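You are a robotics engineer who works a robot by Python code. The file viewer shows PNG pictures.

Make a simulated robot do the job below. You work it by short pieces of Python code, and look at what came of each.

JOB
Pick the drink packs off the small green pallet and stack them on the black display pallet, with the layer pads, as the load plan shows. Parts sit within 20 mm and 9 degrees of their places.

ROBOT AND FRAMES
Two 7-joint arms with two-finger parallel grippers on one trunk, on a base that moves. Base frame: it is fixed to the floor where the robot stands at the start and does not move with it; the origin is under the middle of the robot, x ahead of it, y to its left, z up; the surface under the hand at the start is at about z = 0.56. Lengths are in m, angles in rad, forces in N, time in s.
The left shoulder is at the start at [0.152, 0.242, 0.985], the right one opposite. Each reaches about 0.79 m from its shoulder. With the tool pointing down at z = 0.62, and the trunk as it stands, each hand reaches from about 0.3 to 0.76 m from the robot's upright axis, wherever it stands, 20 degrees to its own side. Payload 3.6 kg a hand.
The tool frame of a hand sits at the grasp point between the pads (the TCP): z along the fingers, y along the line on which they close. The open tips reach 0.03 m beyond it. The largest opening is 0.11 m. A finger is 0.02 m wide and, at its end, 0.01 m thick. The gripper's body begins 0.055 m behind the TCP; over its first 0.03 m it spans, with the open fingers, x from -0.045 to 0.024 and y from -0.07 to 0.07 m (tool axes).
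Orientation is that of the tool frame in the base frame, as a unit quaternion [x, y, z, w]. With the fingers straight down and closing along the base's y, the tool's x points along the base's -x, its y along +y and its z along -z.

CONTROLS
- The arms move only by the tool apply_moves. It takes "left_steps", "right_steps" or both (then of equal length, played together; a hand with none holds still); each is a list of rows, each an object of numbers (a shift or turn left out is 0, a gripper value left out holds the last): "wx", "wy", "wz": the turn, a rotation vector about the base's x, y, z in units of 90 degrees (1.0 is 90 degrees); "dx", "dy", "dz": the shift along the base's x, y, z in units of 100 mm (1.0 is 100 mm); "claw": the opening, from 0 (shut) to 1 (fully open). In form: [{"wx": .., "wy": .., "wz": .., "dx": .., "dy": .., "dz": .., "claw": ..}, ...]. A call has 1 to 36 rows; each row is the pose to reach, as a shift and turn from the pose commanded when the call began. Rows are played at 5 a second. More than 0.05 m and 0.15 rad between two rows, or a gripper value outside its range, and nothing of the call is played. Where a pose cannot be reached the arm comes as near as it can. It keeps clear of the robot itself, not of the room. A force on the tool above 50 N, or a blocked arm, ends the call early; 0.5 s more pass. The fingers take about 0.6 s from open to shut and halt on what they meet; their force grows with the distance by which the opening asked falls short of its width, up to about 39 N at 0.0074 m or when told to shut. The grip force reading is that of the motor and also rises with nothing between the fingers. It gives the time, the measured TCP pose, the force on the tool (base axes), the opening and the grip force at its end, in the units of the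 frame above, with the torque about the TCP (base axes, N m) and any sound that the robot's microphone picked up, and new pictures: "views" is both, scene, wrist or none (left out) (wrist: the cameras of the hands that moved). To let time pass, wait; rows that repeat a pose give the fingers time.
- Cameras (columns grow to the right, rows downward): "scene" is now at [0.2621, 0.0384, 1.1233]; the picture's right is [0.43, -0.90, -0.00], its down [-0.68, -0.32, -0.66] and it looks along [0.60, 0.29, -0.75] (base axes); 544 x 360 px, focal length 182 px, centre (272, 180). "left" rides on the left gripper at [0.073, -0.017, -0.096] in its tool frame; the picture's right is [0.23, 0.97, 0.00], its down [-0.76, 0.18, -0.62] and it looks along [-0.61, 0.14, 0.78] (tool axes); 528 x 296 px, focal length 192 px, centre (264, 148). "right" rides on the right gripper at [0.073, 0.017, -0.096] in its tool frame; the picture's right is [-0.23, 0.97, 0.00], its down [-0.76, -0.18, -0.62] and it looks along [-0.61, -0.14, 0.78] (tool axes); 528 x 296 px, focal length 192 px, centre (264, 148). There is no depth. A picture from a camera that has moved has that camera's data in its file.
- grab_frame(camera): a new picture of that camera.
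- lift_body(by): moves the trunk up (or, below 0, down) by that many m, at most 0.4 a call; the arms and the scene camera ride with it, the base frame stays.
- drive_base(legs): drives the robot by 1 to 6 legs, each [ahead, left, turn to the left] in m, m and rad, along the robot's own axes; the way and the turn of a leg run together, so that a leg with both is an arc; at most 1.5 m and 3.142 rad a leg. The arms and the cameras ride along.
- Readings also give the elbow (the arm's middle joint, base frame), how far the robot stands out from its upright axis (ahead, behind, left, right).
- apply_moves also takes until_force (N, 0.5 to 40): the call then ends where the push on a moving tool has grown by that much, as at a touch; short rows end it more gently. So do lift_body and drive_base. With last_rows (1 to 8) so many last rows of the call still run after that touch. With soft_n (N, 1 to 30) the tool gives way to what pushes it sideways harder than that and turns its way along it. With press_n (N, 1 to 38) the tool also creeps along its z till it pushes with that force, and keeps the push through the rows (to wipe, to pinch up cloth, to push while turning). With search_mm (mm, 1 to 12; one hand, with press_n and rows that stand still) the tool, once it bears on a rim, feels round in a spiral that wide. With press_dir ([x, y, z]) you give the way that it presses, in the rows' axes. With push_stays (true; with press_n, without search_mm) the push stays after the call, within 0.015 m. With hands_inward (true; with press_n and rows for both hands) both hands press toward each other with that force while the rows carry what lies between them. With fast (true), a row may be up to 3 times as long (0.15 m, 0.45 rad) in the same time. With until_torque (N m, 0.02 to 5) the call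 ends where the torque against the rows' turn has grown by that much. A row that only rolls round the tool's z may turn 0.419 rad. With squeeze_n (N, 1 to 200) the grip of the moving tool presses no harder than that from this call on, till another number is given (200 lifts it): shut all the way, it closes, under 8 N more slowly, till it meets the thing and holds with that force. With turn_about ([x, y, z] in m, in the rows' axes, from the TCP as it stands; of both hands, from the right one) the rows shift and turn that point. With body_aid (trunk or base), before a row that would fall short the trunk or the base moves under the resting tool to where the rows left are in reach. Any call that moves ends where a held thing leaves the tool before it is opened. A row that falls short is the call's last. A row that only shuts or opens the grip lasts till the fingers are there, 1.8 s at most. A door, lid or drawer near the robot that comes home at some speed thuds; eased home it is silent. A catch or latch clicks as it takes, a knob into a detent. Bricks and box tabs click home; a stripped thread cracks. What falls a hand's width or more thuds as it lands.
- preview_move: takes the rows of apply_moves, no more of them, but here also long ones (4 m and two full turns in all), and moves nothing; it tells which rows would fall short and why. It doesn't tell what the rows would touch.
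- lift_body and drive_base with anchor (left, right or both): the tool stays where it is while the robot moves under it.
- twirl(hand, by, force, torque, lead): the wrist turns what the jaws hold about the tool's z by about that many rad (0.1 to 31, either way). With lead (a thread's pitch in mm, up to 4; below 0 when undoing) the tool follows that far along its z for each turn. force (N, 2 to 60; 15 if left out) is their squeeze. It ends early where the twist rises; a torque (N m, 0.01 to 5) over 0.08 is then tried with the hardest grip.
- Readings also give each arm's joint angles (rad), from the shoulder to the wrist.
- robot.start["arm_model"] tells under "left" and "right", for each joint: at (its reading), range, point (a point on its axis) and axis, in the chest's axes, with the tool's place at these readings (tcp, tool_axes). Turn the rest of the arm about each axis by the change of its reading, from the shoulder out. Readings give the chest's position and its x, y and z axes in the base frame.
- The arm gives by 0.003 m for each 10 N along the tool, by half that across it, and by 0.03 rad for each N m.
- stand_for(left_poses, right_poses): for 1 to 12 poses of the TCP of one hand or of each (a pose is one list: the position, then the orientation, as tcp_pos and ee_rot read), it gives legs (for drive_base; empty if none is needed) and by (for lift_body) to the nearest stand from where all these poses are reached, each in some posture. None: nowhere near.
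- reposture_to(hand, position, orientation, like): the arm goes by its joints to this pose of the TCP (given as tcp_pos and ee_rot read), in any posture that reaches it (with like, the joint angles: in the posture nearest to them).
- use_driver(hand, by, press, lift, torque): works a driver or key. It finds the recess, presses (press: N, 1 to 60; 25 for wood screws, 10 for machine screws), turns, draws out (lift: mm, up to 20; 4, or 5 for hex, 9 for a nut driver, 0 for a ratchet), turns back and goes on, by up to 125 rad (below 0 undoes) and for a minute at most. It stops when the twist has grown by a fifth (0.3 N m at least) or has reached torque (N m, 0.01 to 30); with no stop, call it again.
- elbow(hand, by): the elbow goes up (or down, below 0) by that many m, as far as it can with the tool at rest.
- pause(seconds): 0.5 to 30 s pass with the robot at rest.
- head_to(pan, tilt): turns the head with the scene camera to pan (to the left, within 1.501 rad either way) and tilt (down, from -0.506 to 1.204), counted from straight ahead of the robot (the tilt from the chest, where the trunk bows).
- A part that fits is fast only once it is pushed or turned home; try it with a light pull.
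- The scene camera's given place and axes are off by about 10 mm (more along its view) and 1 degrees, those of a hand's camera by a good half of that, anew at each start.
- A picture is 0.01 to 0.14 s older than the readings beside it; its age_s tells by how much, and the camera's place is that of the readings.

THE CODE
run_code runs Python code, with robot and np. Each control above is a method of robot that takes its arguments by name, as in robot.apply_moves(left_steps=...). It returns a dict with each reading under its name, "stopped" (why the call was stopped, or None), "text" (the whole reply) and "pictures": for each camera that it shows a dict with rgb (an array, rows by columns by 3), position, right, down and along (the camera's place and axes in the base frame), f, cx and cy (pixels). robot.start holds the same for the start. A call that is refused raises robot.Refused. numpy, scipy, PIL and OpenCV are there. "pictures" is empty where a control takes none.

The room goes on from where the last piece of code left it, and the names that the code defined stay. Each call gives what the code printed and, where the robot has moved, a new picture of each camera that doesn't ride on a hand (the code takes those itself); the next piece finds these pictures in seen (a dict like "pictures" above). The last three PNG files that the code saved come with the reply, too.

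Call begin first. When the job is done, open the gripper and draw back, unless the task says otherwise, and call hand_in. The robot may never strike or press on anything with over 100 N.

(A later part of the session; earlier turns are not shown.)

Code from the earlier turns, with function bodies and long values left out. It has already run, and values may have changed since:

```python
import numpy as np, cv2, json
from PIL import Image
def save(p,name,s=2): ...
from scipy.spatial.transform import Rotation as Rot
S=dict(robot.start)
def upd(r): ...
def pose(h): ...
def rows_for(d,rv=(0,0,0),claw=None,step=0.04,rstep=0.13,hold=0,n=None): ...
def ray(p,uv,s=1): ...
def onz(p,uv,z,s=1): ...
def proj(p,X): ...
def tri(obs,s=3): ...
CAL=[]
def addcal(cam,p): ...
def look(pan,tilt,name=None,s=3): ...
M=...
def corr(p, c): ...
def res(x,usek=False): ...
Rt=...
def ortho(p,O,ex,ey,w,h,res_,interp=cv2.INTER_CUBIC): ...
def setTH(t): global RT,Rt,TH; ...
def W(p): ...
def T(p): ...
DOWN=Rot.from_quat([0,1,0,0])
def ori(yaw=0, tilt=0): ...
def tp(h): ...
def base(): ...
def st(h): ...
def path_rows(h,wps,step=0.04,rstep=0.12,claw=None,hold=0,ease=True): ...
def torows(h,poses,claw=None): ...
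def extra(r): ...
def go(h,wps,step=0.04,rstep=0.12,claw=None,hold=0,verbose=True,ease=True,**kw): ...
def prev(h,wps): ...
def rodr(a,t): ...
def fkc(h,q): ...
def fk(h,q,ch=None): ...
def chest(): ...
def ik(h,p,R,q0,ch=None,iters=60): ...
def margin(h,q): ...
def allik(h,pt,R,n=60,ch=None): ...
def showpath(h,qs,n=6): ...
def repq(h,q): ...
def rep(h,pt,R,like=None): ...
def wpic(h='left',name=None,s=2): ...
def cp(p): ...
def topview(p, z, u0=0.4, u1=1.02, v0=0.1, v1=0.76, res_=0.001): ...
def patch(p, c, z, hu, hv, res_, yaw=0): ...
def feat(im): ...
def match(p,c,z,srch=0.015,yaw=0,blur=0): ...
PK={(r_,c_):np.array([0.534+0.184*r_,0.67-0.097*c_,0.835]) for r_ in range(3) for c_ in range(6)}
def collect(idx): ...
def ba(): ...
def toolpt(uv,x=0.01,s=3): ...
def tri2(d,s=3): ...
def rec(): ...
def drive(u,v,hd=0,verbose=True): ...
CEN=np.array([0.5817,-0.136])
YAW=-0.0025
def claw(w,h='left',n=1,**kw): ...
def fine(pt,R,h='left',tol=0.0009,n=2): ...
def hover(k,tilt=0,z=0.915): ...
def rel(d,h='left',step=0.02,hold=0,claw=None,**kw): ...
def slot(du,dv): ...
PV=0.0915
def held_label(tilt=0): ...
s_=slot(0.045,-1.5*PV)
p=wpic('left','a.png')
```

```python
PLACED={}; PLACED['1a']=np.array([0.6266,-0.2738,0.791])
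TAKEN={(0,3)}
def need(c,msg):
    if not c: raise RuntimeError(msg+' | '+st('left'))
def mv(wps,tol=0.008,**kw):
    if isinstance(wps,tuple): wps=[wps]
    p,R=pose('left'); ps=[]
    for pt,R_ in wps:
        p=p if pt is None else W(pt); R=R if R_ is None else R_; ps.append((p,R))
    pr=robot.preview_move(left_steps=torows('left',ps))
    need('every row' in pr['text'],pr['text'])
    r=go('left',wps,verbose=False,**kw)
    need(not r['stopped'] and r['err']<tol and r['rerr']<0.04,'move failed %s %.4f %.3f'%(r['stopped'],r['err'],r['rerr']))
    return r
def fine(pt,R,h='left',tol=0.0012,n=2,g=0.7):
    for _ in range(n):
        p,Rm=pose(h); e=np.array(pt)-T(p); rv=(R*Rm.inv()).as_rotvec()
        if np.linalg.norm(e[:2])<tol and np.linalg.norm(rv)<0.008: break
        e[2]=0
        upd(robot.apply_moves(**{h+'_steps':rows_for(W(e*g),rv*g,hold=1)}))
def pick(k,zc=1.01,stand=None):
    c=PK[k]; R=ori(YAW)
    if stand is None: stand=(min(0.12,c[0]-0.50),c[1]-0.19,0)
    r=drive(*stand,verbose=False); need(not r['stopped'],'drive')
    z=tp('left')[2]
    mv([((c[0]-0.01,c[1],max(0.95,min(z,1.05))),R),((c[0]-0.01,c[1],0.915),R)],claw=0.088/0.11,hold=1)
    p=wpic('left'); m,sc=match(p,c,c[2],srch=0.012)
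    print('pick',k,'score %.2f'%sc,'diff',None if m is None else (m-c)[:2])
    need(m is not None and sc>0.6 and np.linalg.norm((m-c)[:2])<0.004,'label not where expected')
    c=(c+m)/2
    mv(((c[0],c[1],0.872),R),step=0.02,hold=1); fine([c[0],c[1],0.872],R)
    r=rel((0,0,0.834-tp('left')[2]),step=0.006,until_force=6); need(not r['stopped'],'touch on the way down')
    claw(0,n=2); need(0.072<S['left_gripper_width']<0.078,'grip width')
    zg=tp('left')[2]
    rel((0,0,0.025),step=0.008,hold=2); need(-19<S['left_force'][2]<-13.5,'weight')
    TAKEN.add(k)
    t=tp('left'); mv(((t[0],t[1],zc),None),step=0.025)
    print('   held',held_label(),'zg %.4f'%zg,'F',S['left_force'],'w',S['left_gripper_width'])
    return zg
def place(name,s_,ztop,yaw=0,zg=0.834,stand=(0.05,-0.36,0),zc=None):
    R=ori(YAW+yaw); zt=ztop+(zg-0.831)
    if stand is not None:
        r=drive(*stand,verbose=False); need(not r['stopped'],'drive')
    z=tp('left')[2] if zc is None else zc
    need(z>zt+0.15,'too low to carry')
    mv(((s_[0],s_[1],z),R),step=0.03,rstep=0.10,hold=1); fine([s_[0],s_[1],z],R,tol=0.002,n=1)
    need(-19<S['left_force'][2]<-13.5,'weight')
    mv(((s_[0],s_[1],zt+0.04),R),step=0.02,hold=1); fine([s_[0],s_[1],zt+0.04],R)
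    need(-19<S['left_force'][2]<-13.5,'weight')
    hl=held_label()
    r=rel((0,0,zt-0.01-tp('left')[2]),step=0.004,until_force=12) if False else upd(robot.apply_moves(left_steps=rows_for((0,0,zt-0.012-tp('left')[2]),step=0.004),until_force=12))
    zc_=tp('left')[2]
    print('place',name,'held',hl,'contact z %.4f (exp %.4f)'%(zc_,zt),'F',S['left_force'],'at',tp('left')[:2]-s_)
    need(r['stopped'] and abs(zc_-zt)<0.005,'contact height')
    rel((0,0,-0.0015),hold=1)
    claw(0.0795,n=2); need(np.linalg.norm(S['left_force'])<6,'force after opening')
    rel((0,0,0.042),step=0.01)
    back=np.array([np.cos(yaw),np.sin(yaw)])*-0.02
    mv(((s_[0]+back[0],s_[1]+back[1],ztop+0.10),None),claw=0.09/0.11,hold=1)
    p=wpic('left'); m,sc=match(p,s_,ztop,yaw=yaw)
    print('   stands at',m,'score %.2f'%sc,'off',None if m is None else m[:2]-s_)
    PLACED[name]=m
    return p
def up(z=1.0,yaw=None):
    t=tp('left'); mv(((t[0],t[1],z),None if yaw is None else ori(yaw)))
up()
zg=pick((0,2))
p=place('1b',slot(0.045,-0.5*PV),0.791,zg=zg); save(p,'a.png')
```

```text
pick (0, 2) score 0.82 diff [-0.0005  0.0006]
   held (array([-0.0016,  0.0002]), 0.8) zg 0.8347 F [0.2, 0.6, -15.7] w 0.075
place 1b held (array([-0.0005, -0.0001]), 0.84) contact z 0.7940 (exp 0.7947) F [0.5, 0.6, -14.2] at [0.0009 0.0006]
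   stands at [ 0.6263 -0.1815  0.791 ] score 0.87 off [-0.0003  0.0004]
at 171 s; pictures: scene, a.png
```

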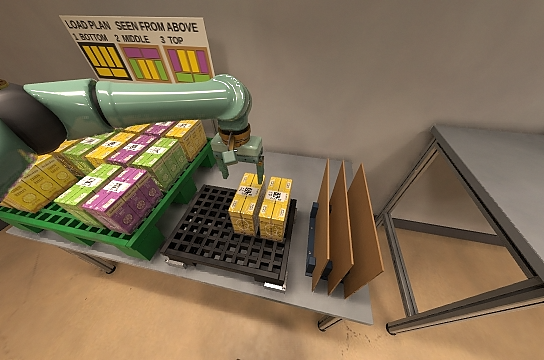

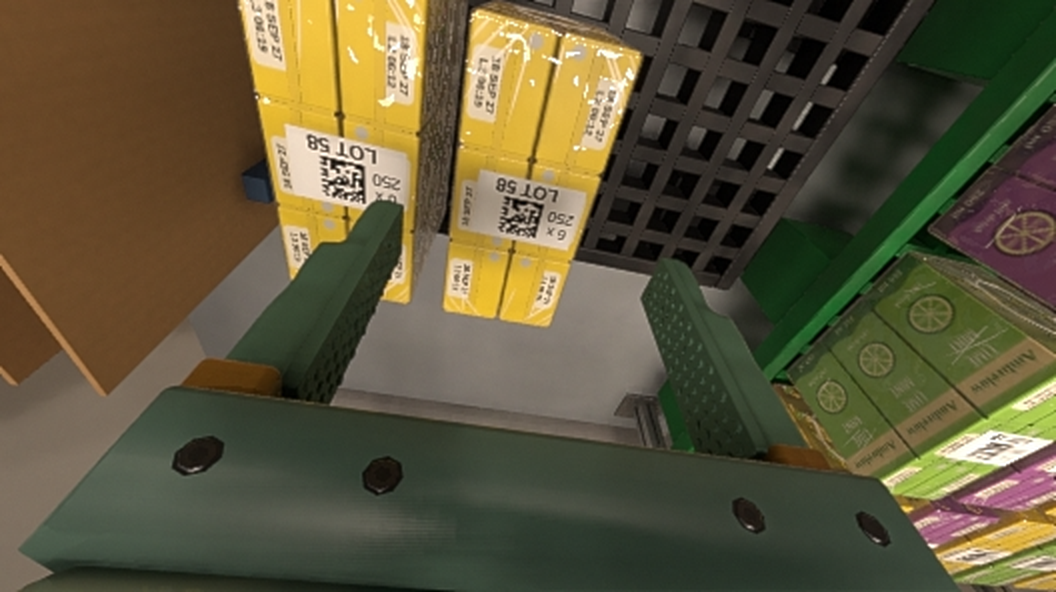

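```python
up(); zg=pick((0,1)); p=place('1c',slot(0.045,0.5*PV),0.791,zg=zg,stand=(0.05,-0.27,0))
up(); zg=pick((0,0)); p=place('1d',slot(0.045,1.5*PV),0.791,zg=zg,stand=(0.05,-0.2,0)); save(p,'a.png')
```

```text
pick (0, 1) score 0.81 diff [0.0015 0.0003]
   held (array([-0.0019,  0.0015]), 0.81) zg 0.8344 F [-0.9, -0.1, -15.5] w 0.0748
place 1c held (array([-0.0015, -0.0005]), 0.83) contact z 0.7954 (exp 0.7944) F [0.5, 0.5, -10.6] at [-0.0011 -0.0015]
   stands at [ 0.6262 -0.0886  0.791 ] score 0.87 off [-0.0006  0.0017]
pick (0, 0) score 0.84 diff [-0.0001 -0.0012]
   held (array([-0.0026,  0.0016]), 0.74) zg 0.8330 F [0.5, -1.2, -15.6] w 0.075
place 1d held (array([-0.0005,  0.001 ]), 0.76) contact z 0.7934 (exp 0.7930) F [-1.3, 1.2, -11.8] at [-0.0025  0.0007]
   stands at [0.6228 0.0011 0.791 ] score 0.87 off [-0.0043 -0.0001]
at 236 s; pictures: scene, a.png
```

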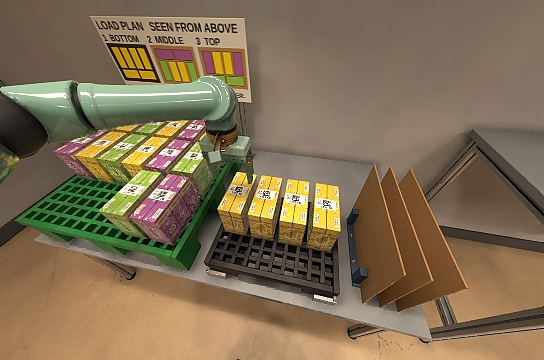

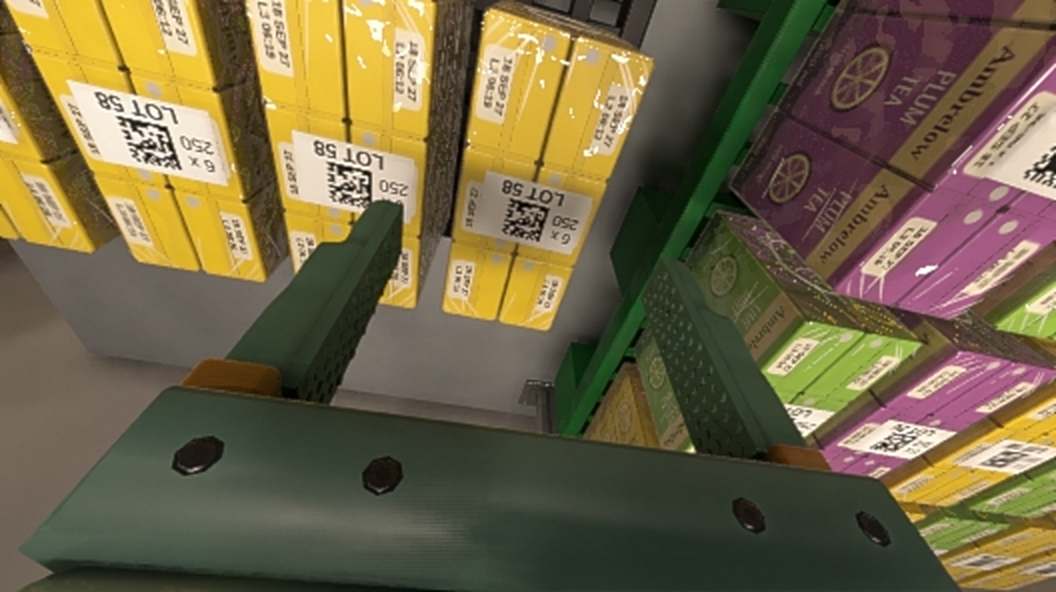

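```python
def grid(im,u1,v1,res_,boxes=(),col=(255,0,0)):
    im=im.copy()
    for (u,v,hu,hv) in boxes:
        cv2.rectangle(im,(int(round((v1-v-hv)/res_)),int(round((u1-u-hu)/res_))),(int(round((v1-v+hv)/res_)),int(round((u1-u+hu)/res_))),col,1)
    return im
up(0.98)
mv(((0.55,-0.10,0.98),ori()),claw=1.0,hold=1); p=wpic('left')
im=topview(p,0.791,0.42,0.76,-0.36,0.08,0.0004)
Image.fromarray(grid(im,0.76,0.08,0.0004,[(m[0],m[1],0.083,0.038) for m in PLACED.values()])).save('a.png')
up(1.0); zg=pick((1,3)); p=place('1e',slot(-0.092,-0.089),0.791,yaw=-np.pi/2,zg=zg,stand=(0.0,-0.40,0)); save(p,'b.png')
```

```text
pick (1, 3) score 0.80 diff [-0.0007  0.0008]
   held (array([-0.0003, -0.0002]), 0.67) zg 0.8345 F [-0.2, -0.4, -15.9] w 0.0748
place 1e held (array([-0.0011,  0.0009]), 0.63) contact z 0.7939 (exp 0.7945) F [-0.7, -0.2, -11.2] at [ 0.0003 -0.0001]
   stands at [ 0.4905 -0.2239  0.791 ] score 0.85 off [0.001  0.0008]
at 274 s; pictures: scene, a.png, b.png
```

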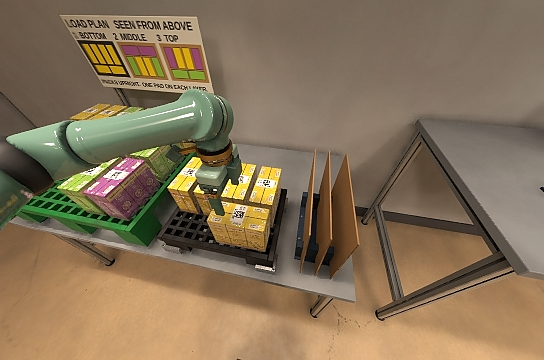

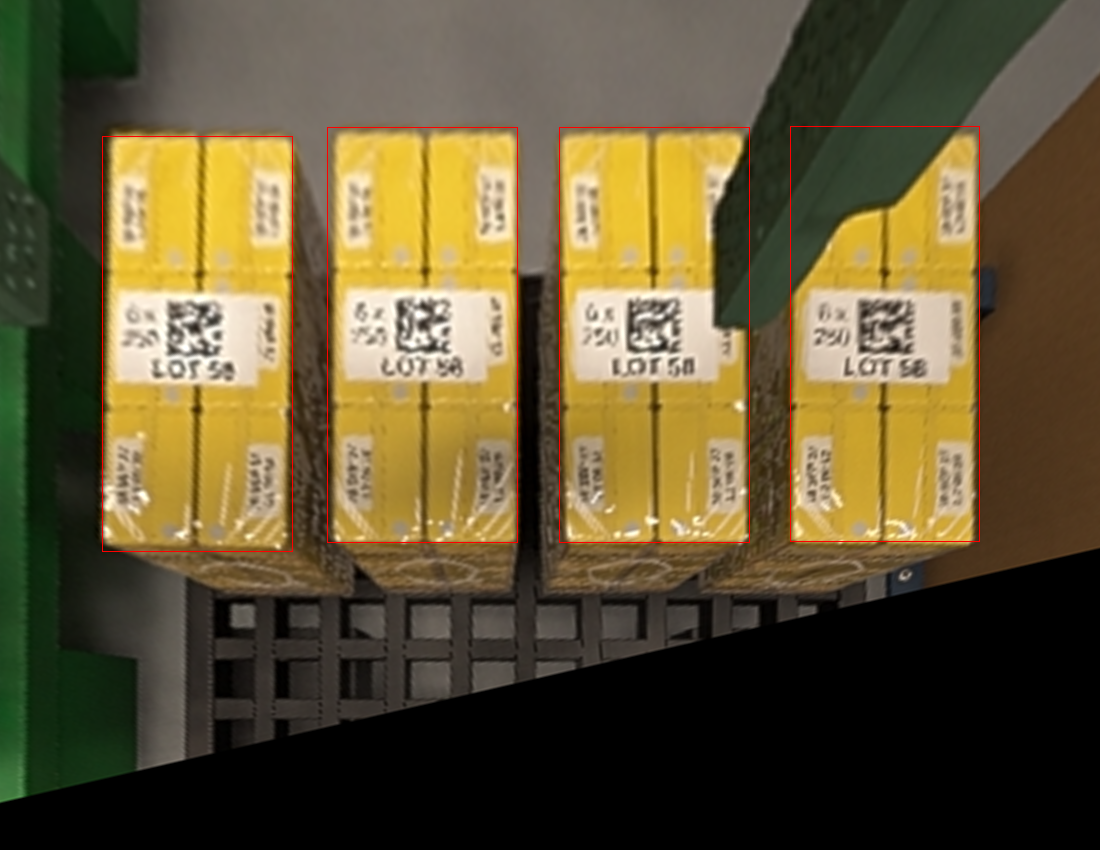

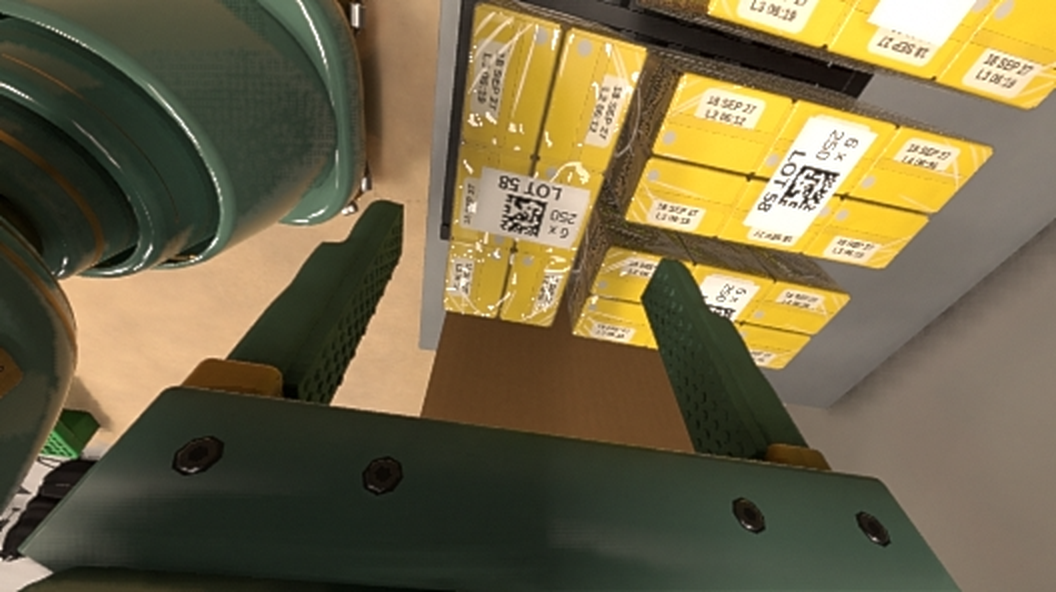

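```python
up(1.0,yaw=0); zg=pick((1,1)); p=place('1f',slot(-0.0925,0.0895),0.791,yaw=-np.pi/2,zg=zg,stand=(0.0,-0.24,0)); save(p,'b.png')
up(1.0,yaw=0)
```

```text
pick (1, 1) score 0.84 diff [-0.0011 -0.0003]
   held (array([0.0012, 0.0002]), 0.69) zg 0.8336 F [0.7, -0.3, -15.7] w 0.0748
place 1f held (array([0.0003, 0.0009]), 0.58) contact z 0.7938 (exp 0.7936) F [-0.7, 0.7, -11.6] at [-0.0002  0.0006]
   stands at [ 0.4882 -0.0464  0.791 ] score 0.80 off [-0.0012 -0.0002]
at 318 s; pictures: scene, b.png
```

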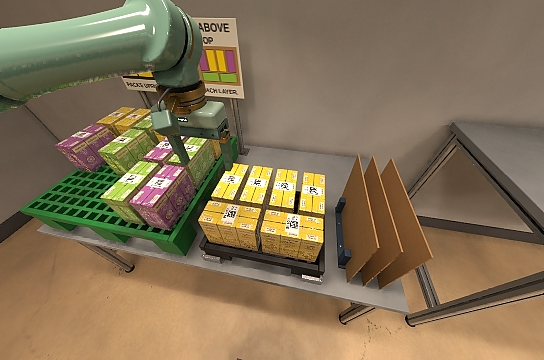

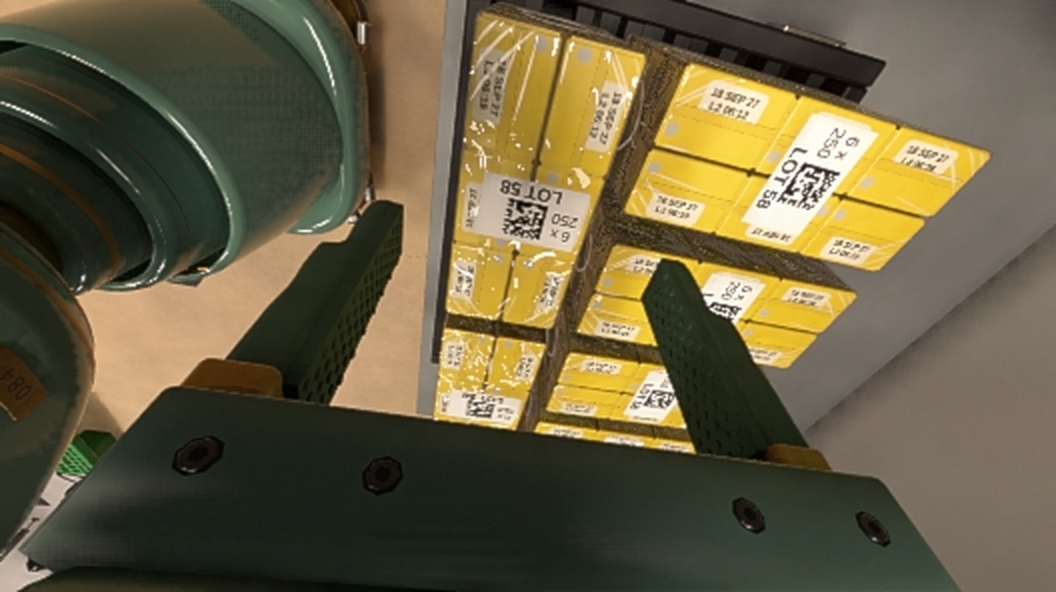

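```python
p=look(-1.45,0.7,'a.png')
print(base())
def HOR(pitch=0.0,yaw=0.0):
    # tool along +u, y up; pitch>0 lifts the tips. pitch=-pi/2 is tool down with yaw -90
    return RT*Rot.from_rotvec([0,0,yaw])*Rot.from_rotvec([0,-(np.pi/2+pitch),0])*Rot.from_rotvec([0,0,-np.pi/2])*DOWN
print(Rt.T@HOR().as_matrix())
# chest for a base at (u,v), present trunk
def chest_at(u,v,zc=None,hd=0):
    c,A=chest(); zc=c[2] if zc is None else zc
    zs=[0.9922,1.002,1.08,1.101,1.161,1.24,1.4]; x=np.interp(zc,zs,[0.13,0.124,0.089,0.081,0.057,0.032,0.0]); a=np.interp(zc,zs,[0.38,0.367,0.262,0.238,0.172,0.104,0.0])
    R=RT*Rot.from_rotvec([0,0,hd]); return W((u,v,0))+R.apply([x,0,zc]),(R*Rot.from_rotvec([0,a,0])).as_matrix()
for z in (0.8,0.93,1.06):
    print('z',z); a=allik('left',(0.42,-0.136,z),HOR(),n=25,ch=chest_at(-0.25,-0.3))
```

```text
[ 0.0015 -0.2453  0.007 ]
[[-0.  0.  1.]
 [ 1.  0.  0.]
 [-0.  1. -0.]]
z 0.8
[ 1.09  0.53 -1.48  1.44 -0.48 -1.21  0.74] m 0.93 el [0.06 0.07 0.91]
[ 1.32  0.51 -1.85  1.44 -0.27 -1.39  0.98] m 0.71 el [0.1  0.07 0.96]
[ 0.48  0.05 -0.31  1.43  1.87  0.37  2.76] m 0.24 el [-0.05 -0.05  0.8 ]
[ 0.44 -0.2  -0.01  1.44 -0.61 -0.1  -1.1 ] m 0.21 el [-0.06 -0.12  0.81]
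[ 0.45 -0.26  0.07  1.44  0.17 -0.08 -1.96] m 0.14 el [-0.06 -0.14  0.81]
[ 1.4   0.48 -1.99  1.44  2.13  1.46 -2.9 ] m 0.10 el [0.11 0.06 0.98]
[ 0.45 -0.3   0.12  1.44  0.68 -0.1  -2.51] m 0.10 el [-0.06 -0.15  0.81]
[ 0.44 -0.23  0.03  1.44  2.84  0.08  1.6 ] m 0.02 el [-0.06 -0.13  0.81]
z 0.93
[ 1.39  0.66 -1.57  1.78 -0.07 -1.37  0.58] m 0.74 el [0.09 0.11 0.99]
[ 0.61  0.15 -0.39  1.78  2.43  0.77  2.07] m 0.44 el [-0.01 -0.02  0.82]
[ 1.83  0.55 -2.17  1.78  0.17 -1.56  1.06] m 0.40 el [0.13 0.08 1.09]
[ 2.02  0.39 -2.46  1.78  2.5   1.63 -2.78] m 0.10 el [0.14 0.04 1.14]
[ 2.07  0.33 -2.55  1.78  0.38 -1.64  1.42] m 0.02 el [0.15 0.03 1.15]
z 1.06
[ 0.97  0.36 -0.59  1.93  0.1  -1.25 -0.46] m 0.59 el [0.07 0.03 0.89]
[ 1.31  0.63 -1.07  1.93  0.2  -1.37  0.06] m 0.59 el [0.09 0.11 0.98]
[ 1.57  0.7  -1.4   1.93  0.27 -1.42  0.33] m 0.59 el [0.1  0.12 1.04]
[ 0.81  0.02 -0.27  1.93  0.05 -1.13 -0.95] m 0.42 el [ 0.04 -0.06  0.85]
[ 2.2   0.58 -2.2   1.93  0.43 -1.47  0.93] m 0.37 el [0.11 0.09 1.19]
[ 1.11  0.51 -0.81  1.93  2.55  1.32  2.21] m 0.32 el [0.08 0.08 0.93]
[ 0.79 -0.09 -0.18  1.93  2.59  1.09  1.45] m 0.27 el [ 0.04 -0.09  0.85]
[ 2.41  0.39 -2.51  1.93  0.51 -1.45  1.23] m 0.06 el [0.1  0.04 1.25]
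[ 2.26  0.54 -2.28  1.93  2.75  1.47 -2.98] m 0.02 el [0.11 0.08 1.2 ]
at 320 s; pictures: scene, a.png
```

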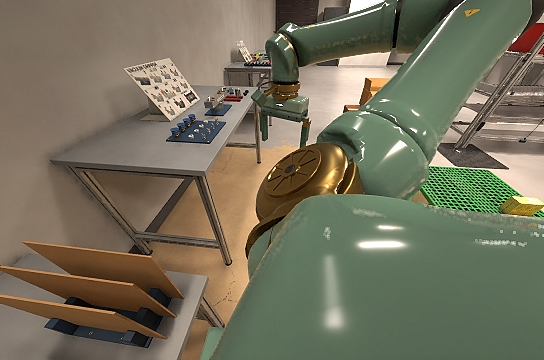

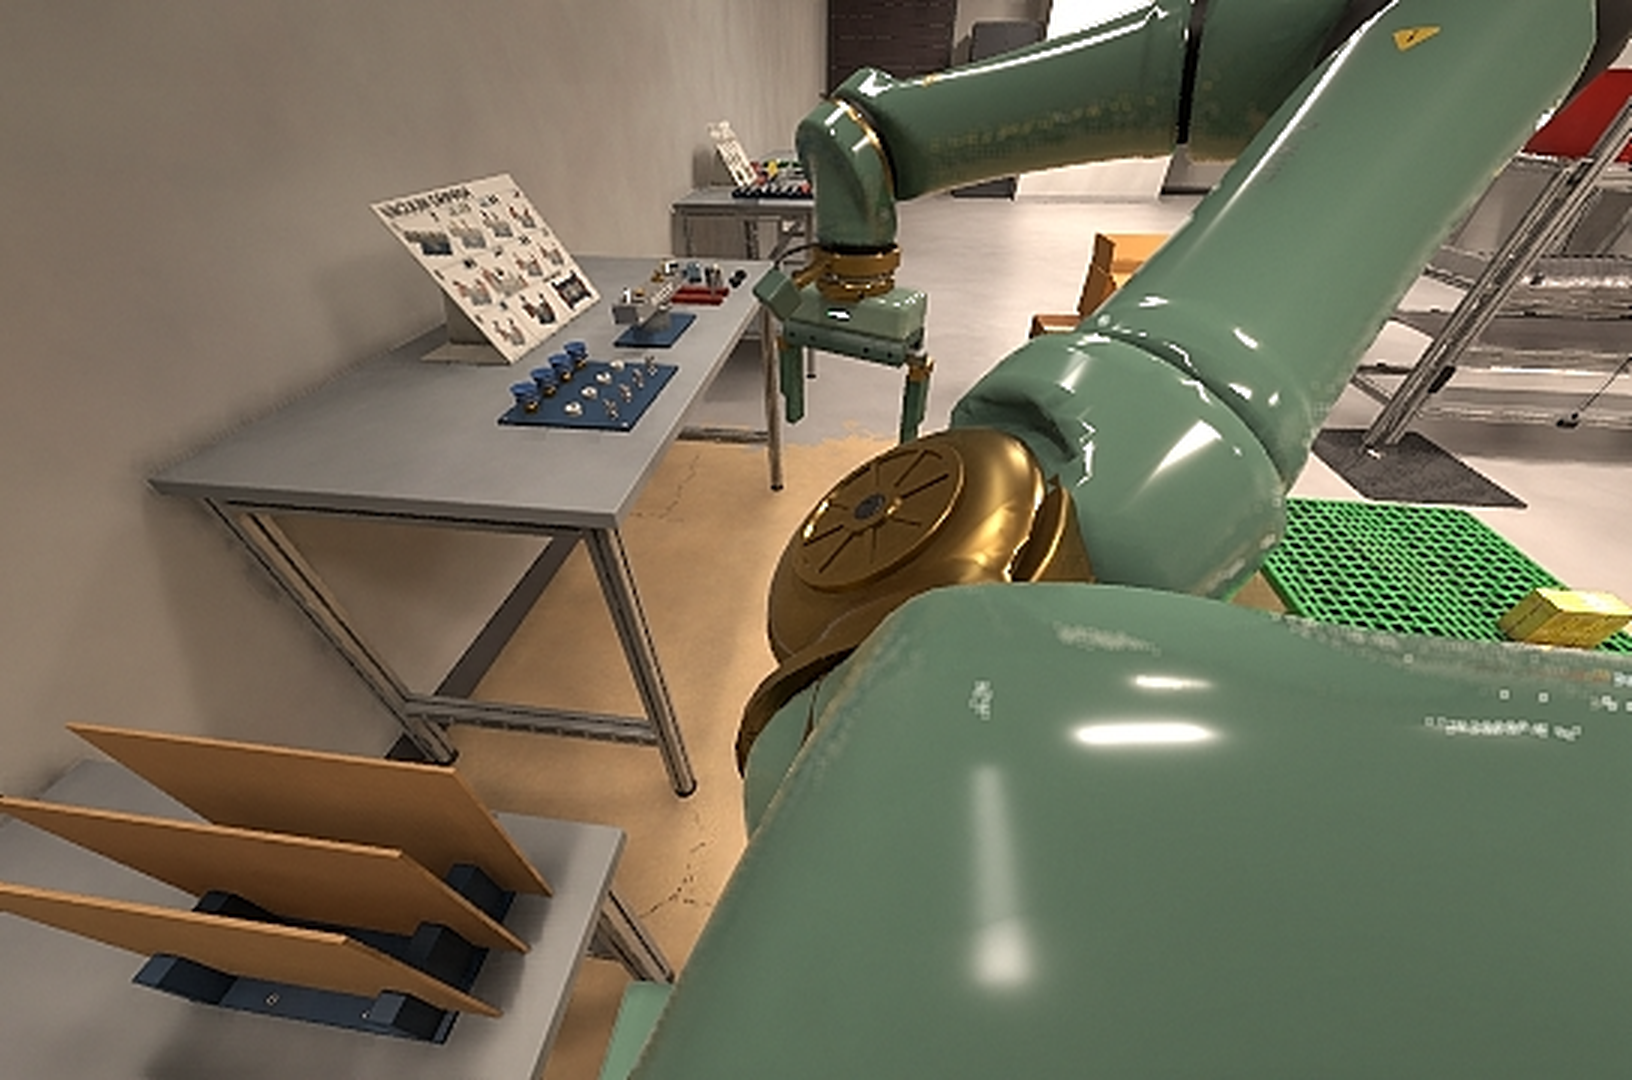

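```python
pc=cp(p)
for uv in [(1290,500),(1455,505),(1262,570),(1295,615),(1565,590)]:
    print(uv,T(onz(pc,uv,0.15,3)),T(onz(pc,uv,0.0,3)))
pr=wpic('right','a.png')
p2=look(1.5,0.7,'b.png')
```

```text
(1290, 500) [-1.2848 -2.0482  0.15  ] [-1.4804 -2.2811  0.    ]
(1455, 505) [-1.8172 -2.0793  0.15  ] [-2.086  -2.3165  0.    ]
(1262, 570) [-1.0144 -1.666   0.15  ] [-1.1728 -1.8464  0.    ]
(1295, 615) [-1.0128 -1.4888  0.15  ] [-1.1709 -1.6447  0.    ]
(1565, 590) [-1.8109 -1.6742  0.15  ] [-2.0789 -1.8557  0.    ]
at 323 s; pictures: scene, a.png, b.png
```

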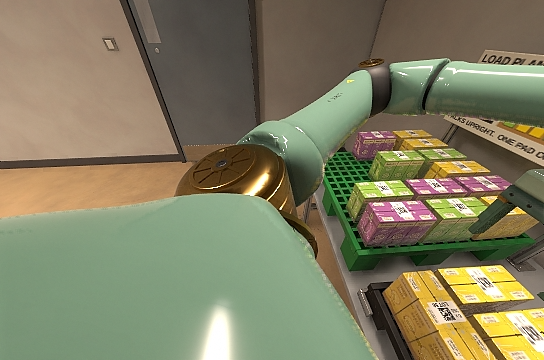

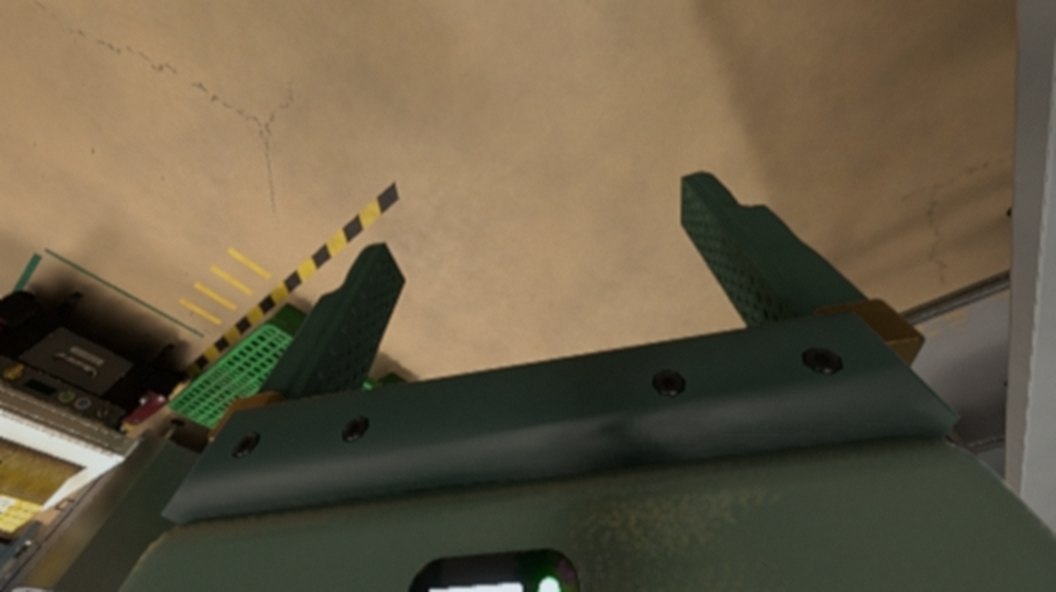

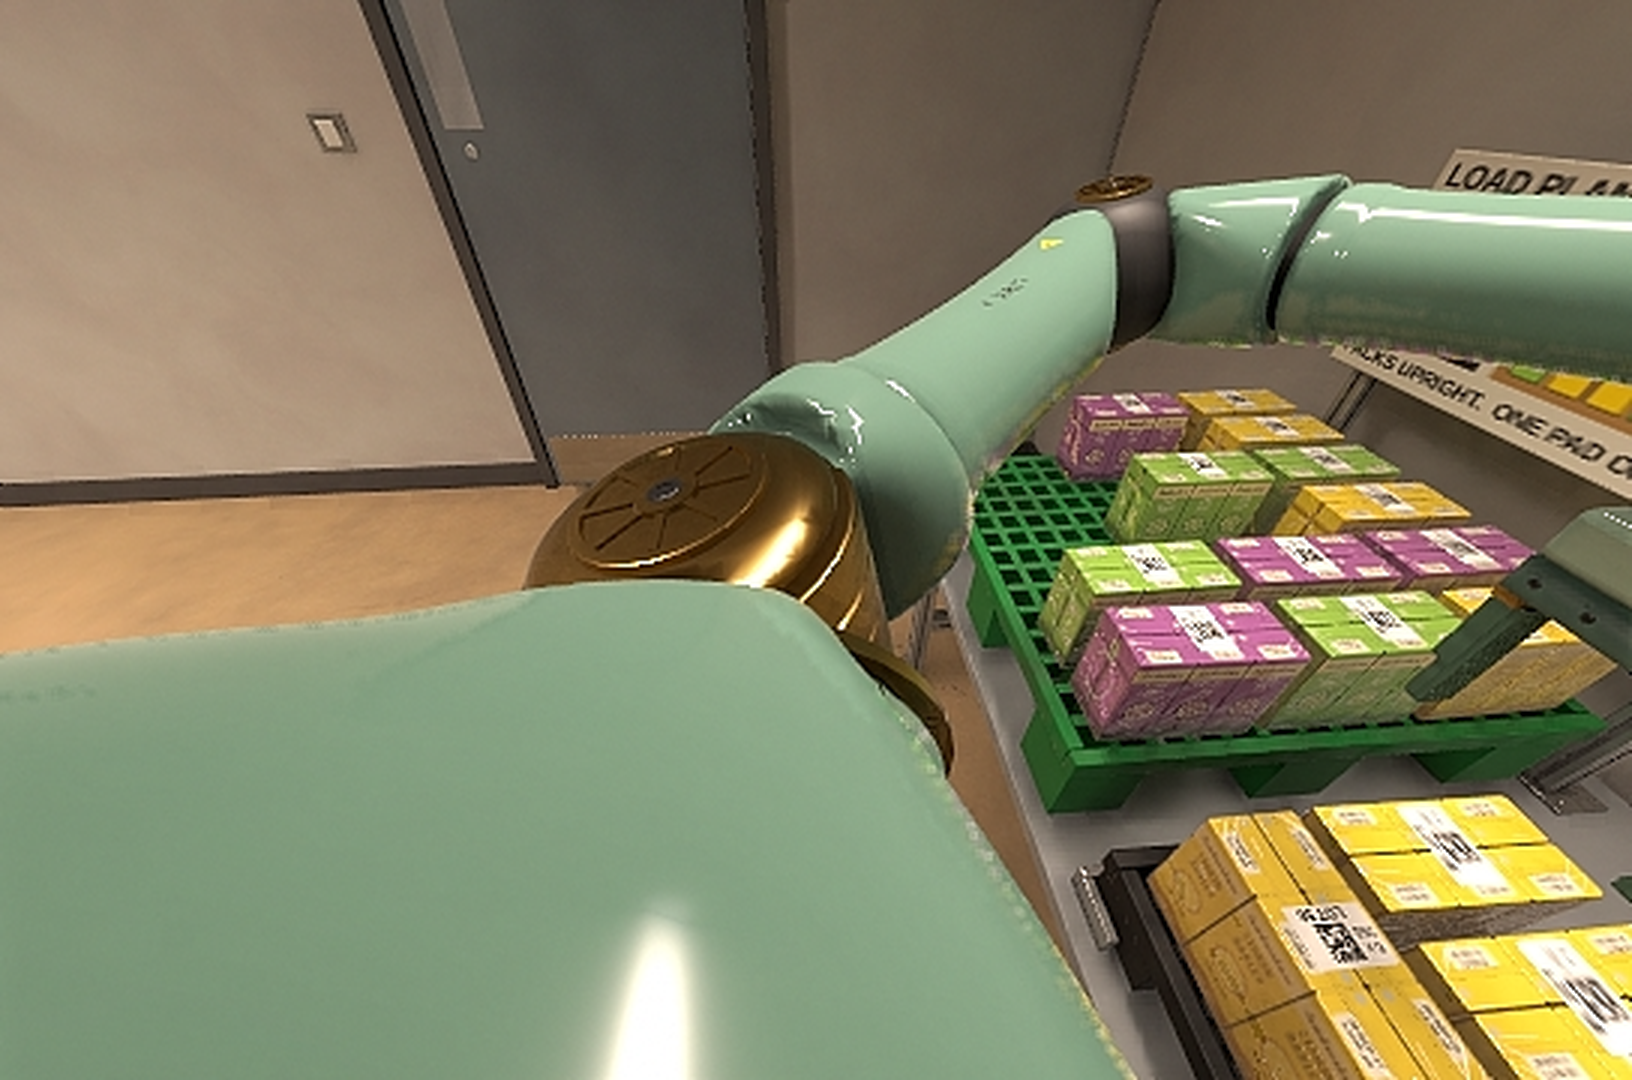

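```python
for uv in [(395,190),(45,250),(230,250),(290,305),(10,10),(500,5)]: print(uv,T(onz(cp(pr),uv,0,2)))
drive(0.05,-0.62)
mv(((0.52,-0.46,0.98),ori()),claw=1.0,hold=1); pa=wpic('left','a.png',3); ia=len(CAL)-1
mv(((0.60,-0.40,0.96),ori(-0.9)),hold=1); pb=wpic('left','b.png',3); ib=len(CAL)-1
ps=look(0.0,0.75,'c.png'); isc=len(CAL)-1
```

```text
(395, 190) [-0.399  -0.8918  0.    ]
(45, 250) [-1.5012 -0.3168  0.    ]
(230, 250) [-1.0054 -0.6951  0.    ]
(290, 305) [-1.0647 -0.9528  0.    ]
(10, 10) [-0.7687 -0.0599  0.    ]
(500, 5) [ 0.1401 -0.7423  0.    ]
drive [ 0.0521 -0.6172  0.    ] None []
at 331 s; pictures: scene, a.png, b.png, c.png
```

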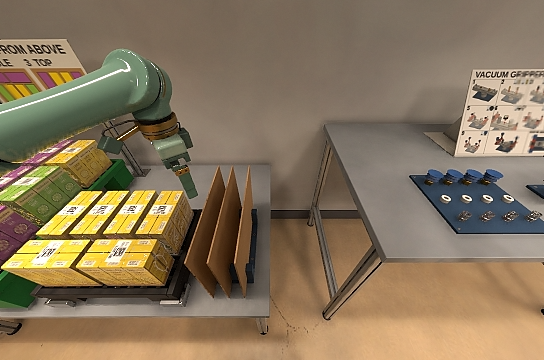

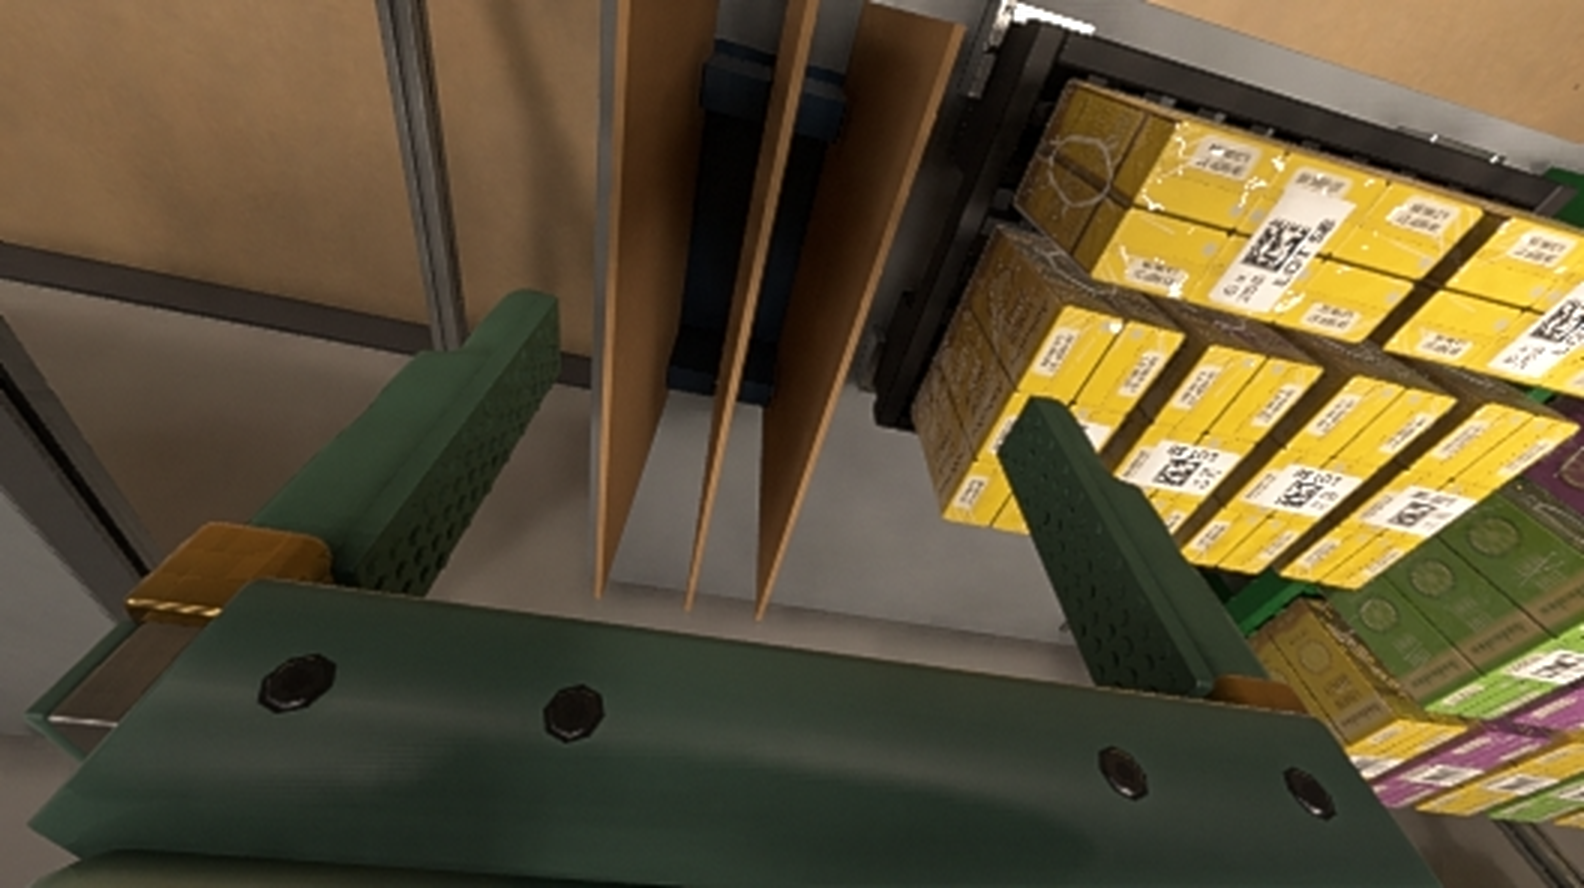

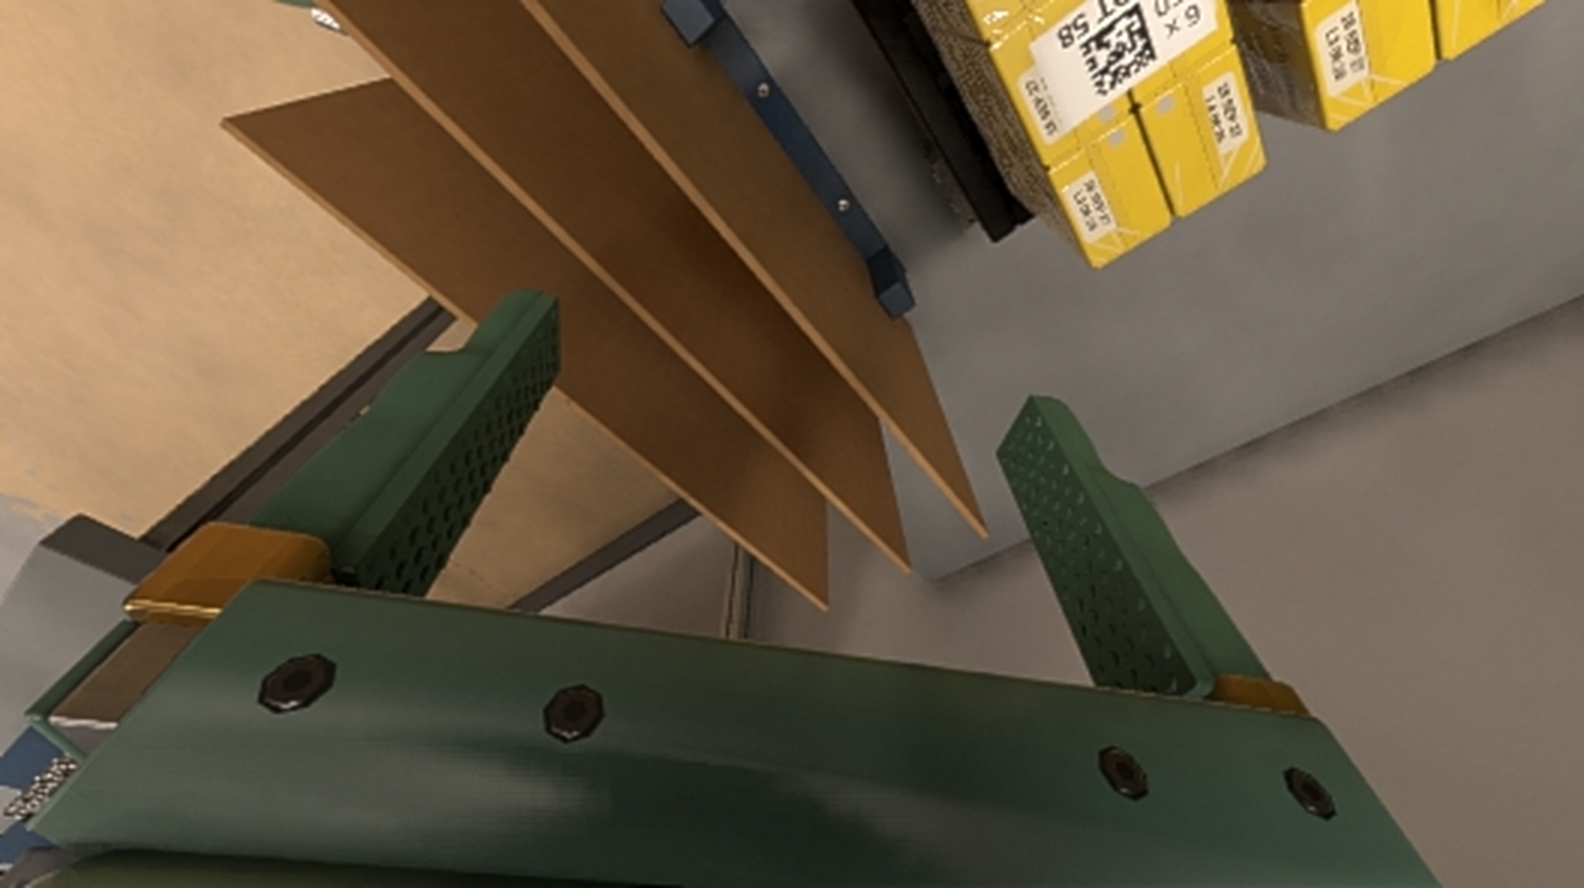

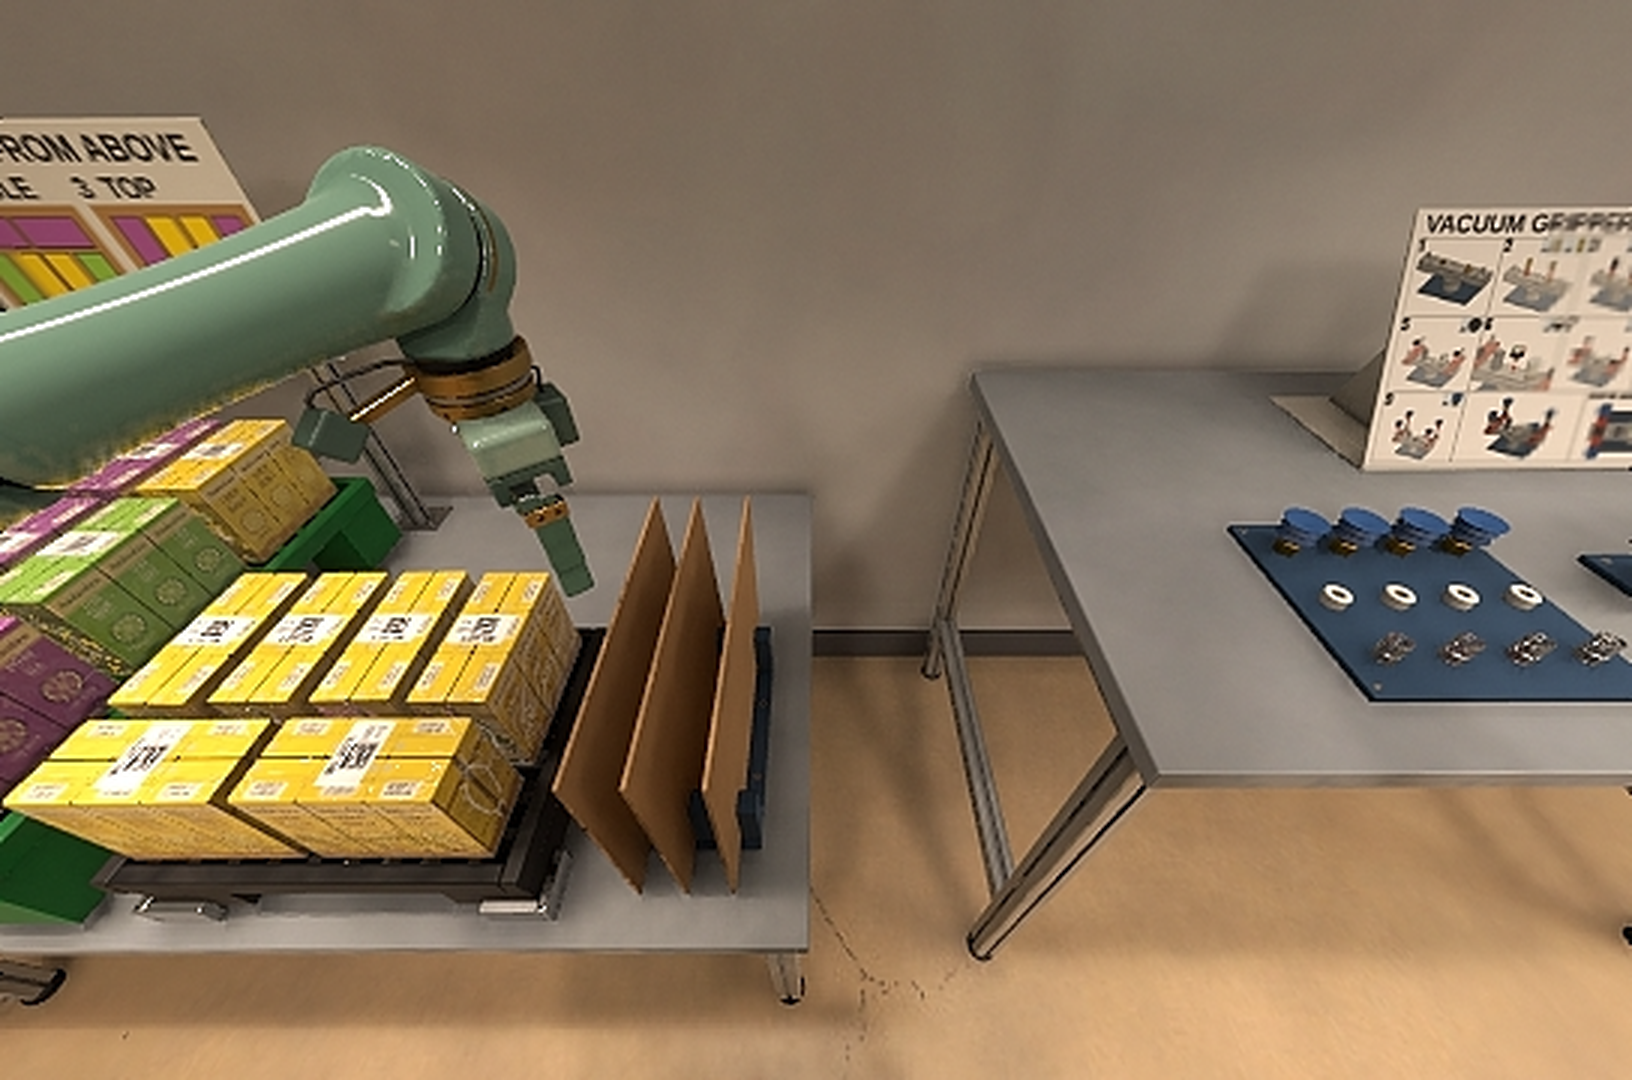

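```python
def add(n,d): return {**M[n],**d}
for n,d in [('pad1tf',{ia:(957,26),isc:(556,790)}),('pad1tb',{ia:(760,620),ib:(986,537),isc:(658,498)}),('pad1bf',{ia:(868,3),isc:(641,893)}),
            ('pad2tf',{isc:(622,789)}),('pad2tb',{ia:(688,610),ib:(909,571),isc:(697,498)}),
            ('pad3tf',{ib:(224,123),isc:(704,788)}),('pad3tb',{ia:(598,598),ib:(826,609),isc:(747,499)})]:
    print(n,*tri2(add(n,d)))
print('post',tri2({ib:(893,320),5:(1054,594),6:(1066,520)}))
ims=[topview(CAL[i],0.83,0.42,0.82,-0.58,-0.36,0.0005) for i in (ia,ib,isc)]
Image.fromarray(np.hstack(ims)).save('a.png')
```

```text
pad1tf [ 0.445  -0.4225  0.8291] [[0.5, -0.1], [-0.1, -0.7], [-0.2, 0.7], [0.1, -0.1], [-0.1, -0.3], [-0.7, -1.8], [-0.1, 0.6]]
pad1tb [ 0.7929 -0.4215  0.8295] [[0.2, -0.4], [-0.3, 0.2], [0.7, -0.1], [0.2, 0.1], [-0.1, 0.2], [-0.6, -0.3], [-0.7, -0.7], [-1.5, -0.3], [-0.9, -0.1]]
pad1bf [ 0.4471 -0.4262  0.5732] [[-0.7, -0.2], [-0.2, -0.3], [0.4, 0.4], [0.1, -0.3], [0.4, 0.2], [-0.1, -0.1], [-1.1, -0.1], [-0.7, -0.1]]
pad2tf [ 0.4452 -0.4717  0.8302] [[0.8, -0.6], [0.1, -0.1], [-0.3, 0.2], [0.2, -0.2], [-0.1, 0.4], [0.1, 0.5]]
pad2tb [ 0.7906 -0.4705  0.8314] [[1.0, -0.2], [0.1, -0.1], [-0.4, -0.1], [1.6, -0.1], [0.0, 0.3], [-0.8, 0.2], [-0.6, -0.0], [0.1, -0.4], [-1.6, 0.2], [-0.5, -0.2]]
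pad3tf [ 0.4465 -0.5317  0.8291] [[-0.3, -0.3], [-0.2, 0.0], [-0.4, -0.2], [0.1, 0.4], [-2.3, 0.7], [0.2, 0.4]]
pad3tb [ 0.7901 -0.5308  0.8319] [[0.9, -0.4], [0.4, 0.1], [-0.0, 0.0], [0.0, 0.5], [-1.2, -0.1], [0.1, 0.2], [0.1, -0.4], [-1.7, 0.3], [-0.4, -0.6]]
post (array([ 0.7456, -0.4172,  0.6396]), [[1.4, -1.1], [1.8, -0.1], [-0.9, 0.3]])
at 331 s; pictures: a.png
```

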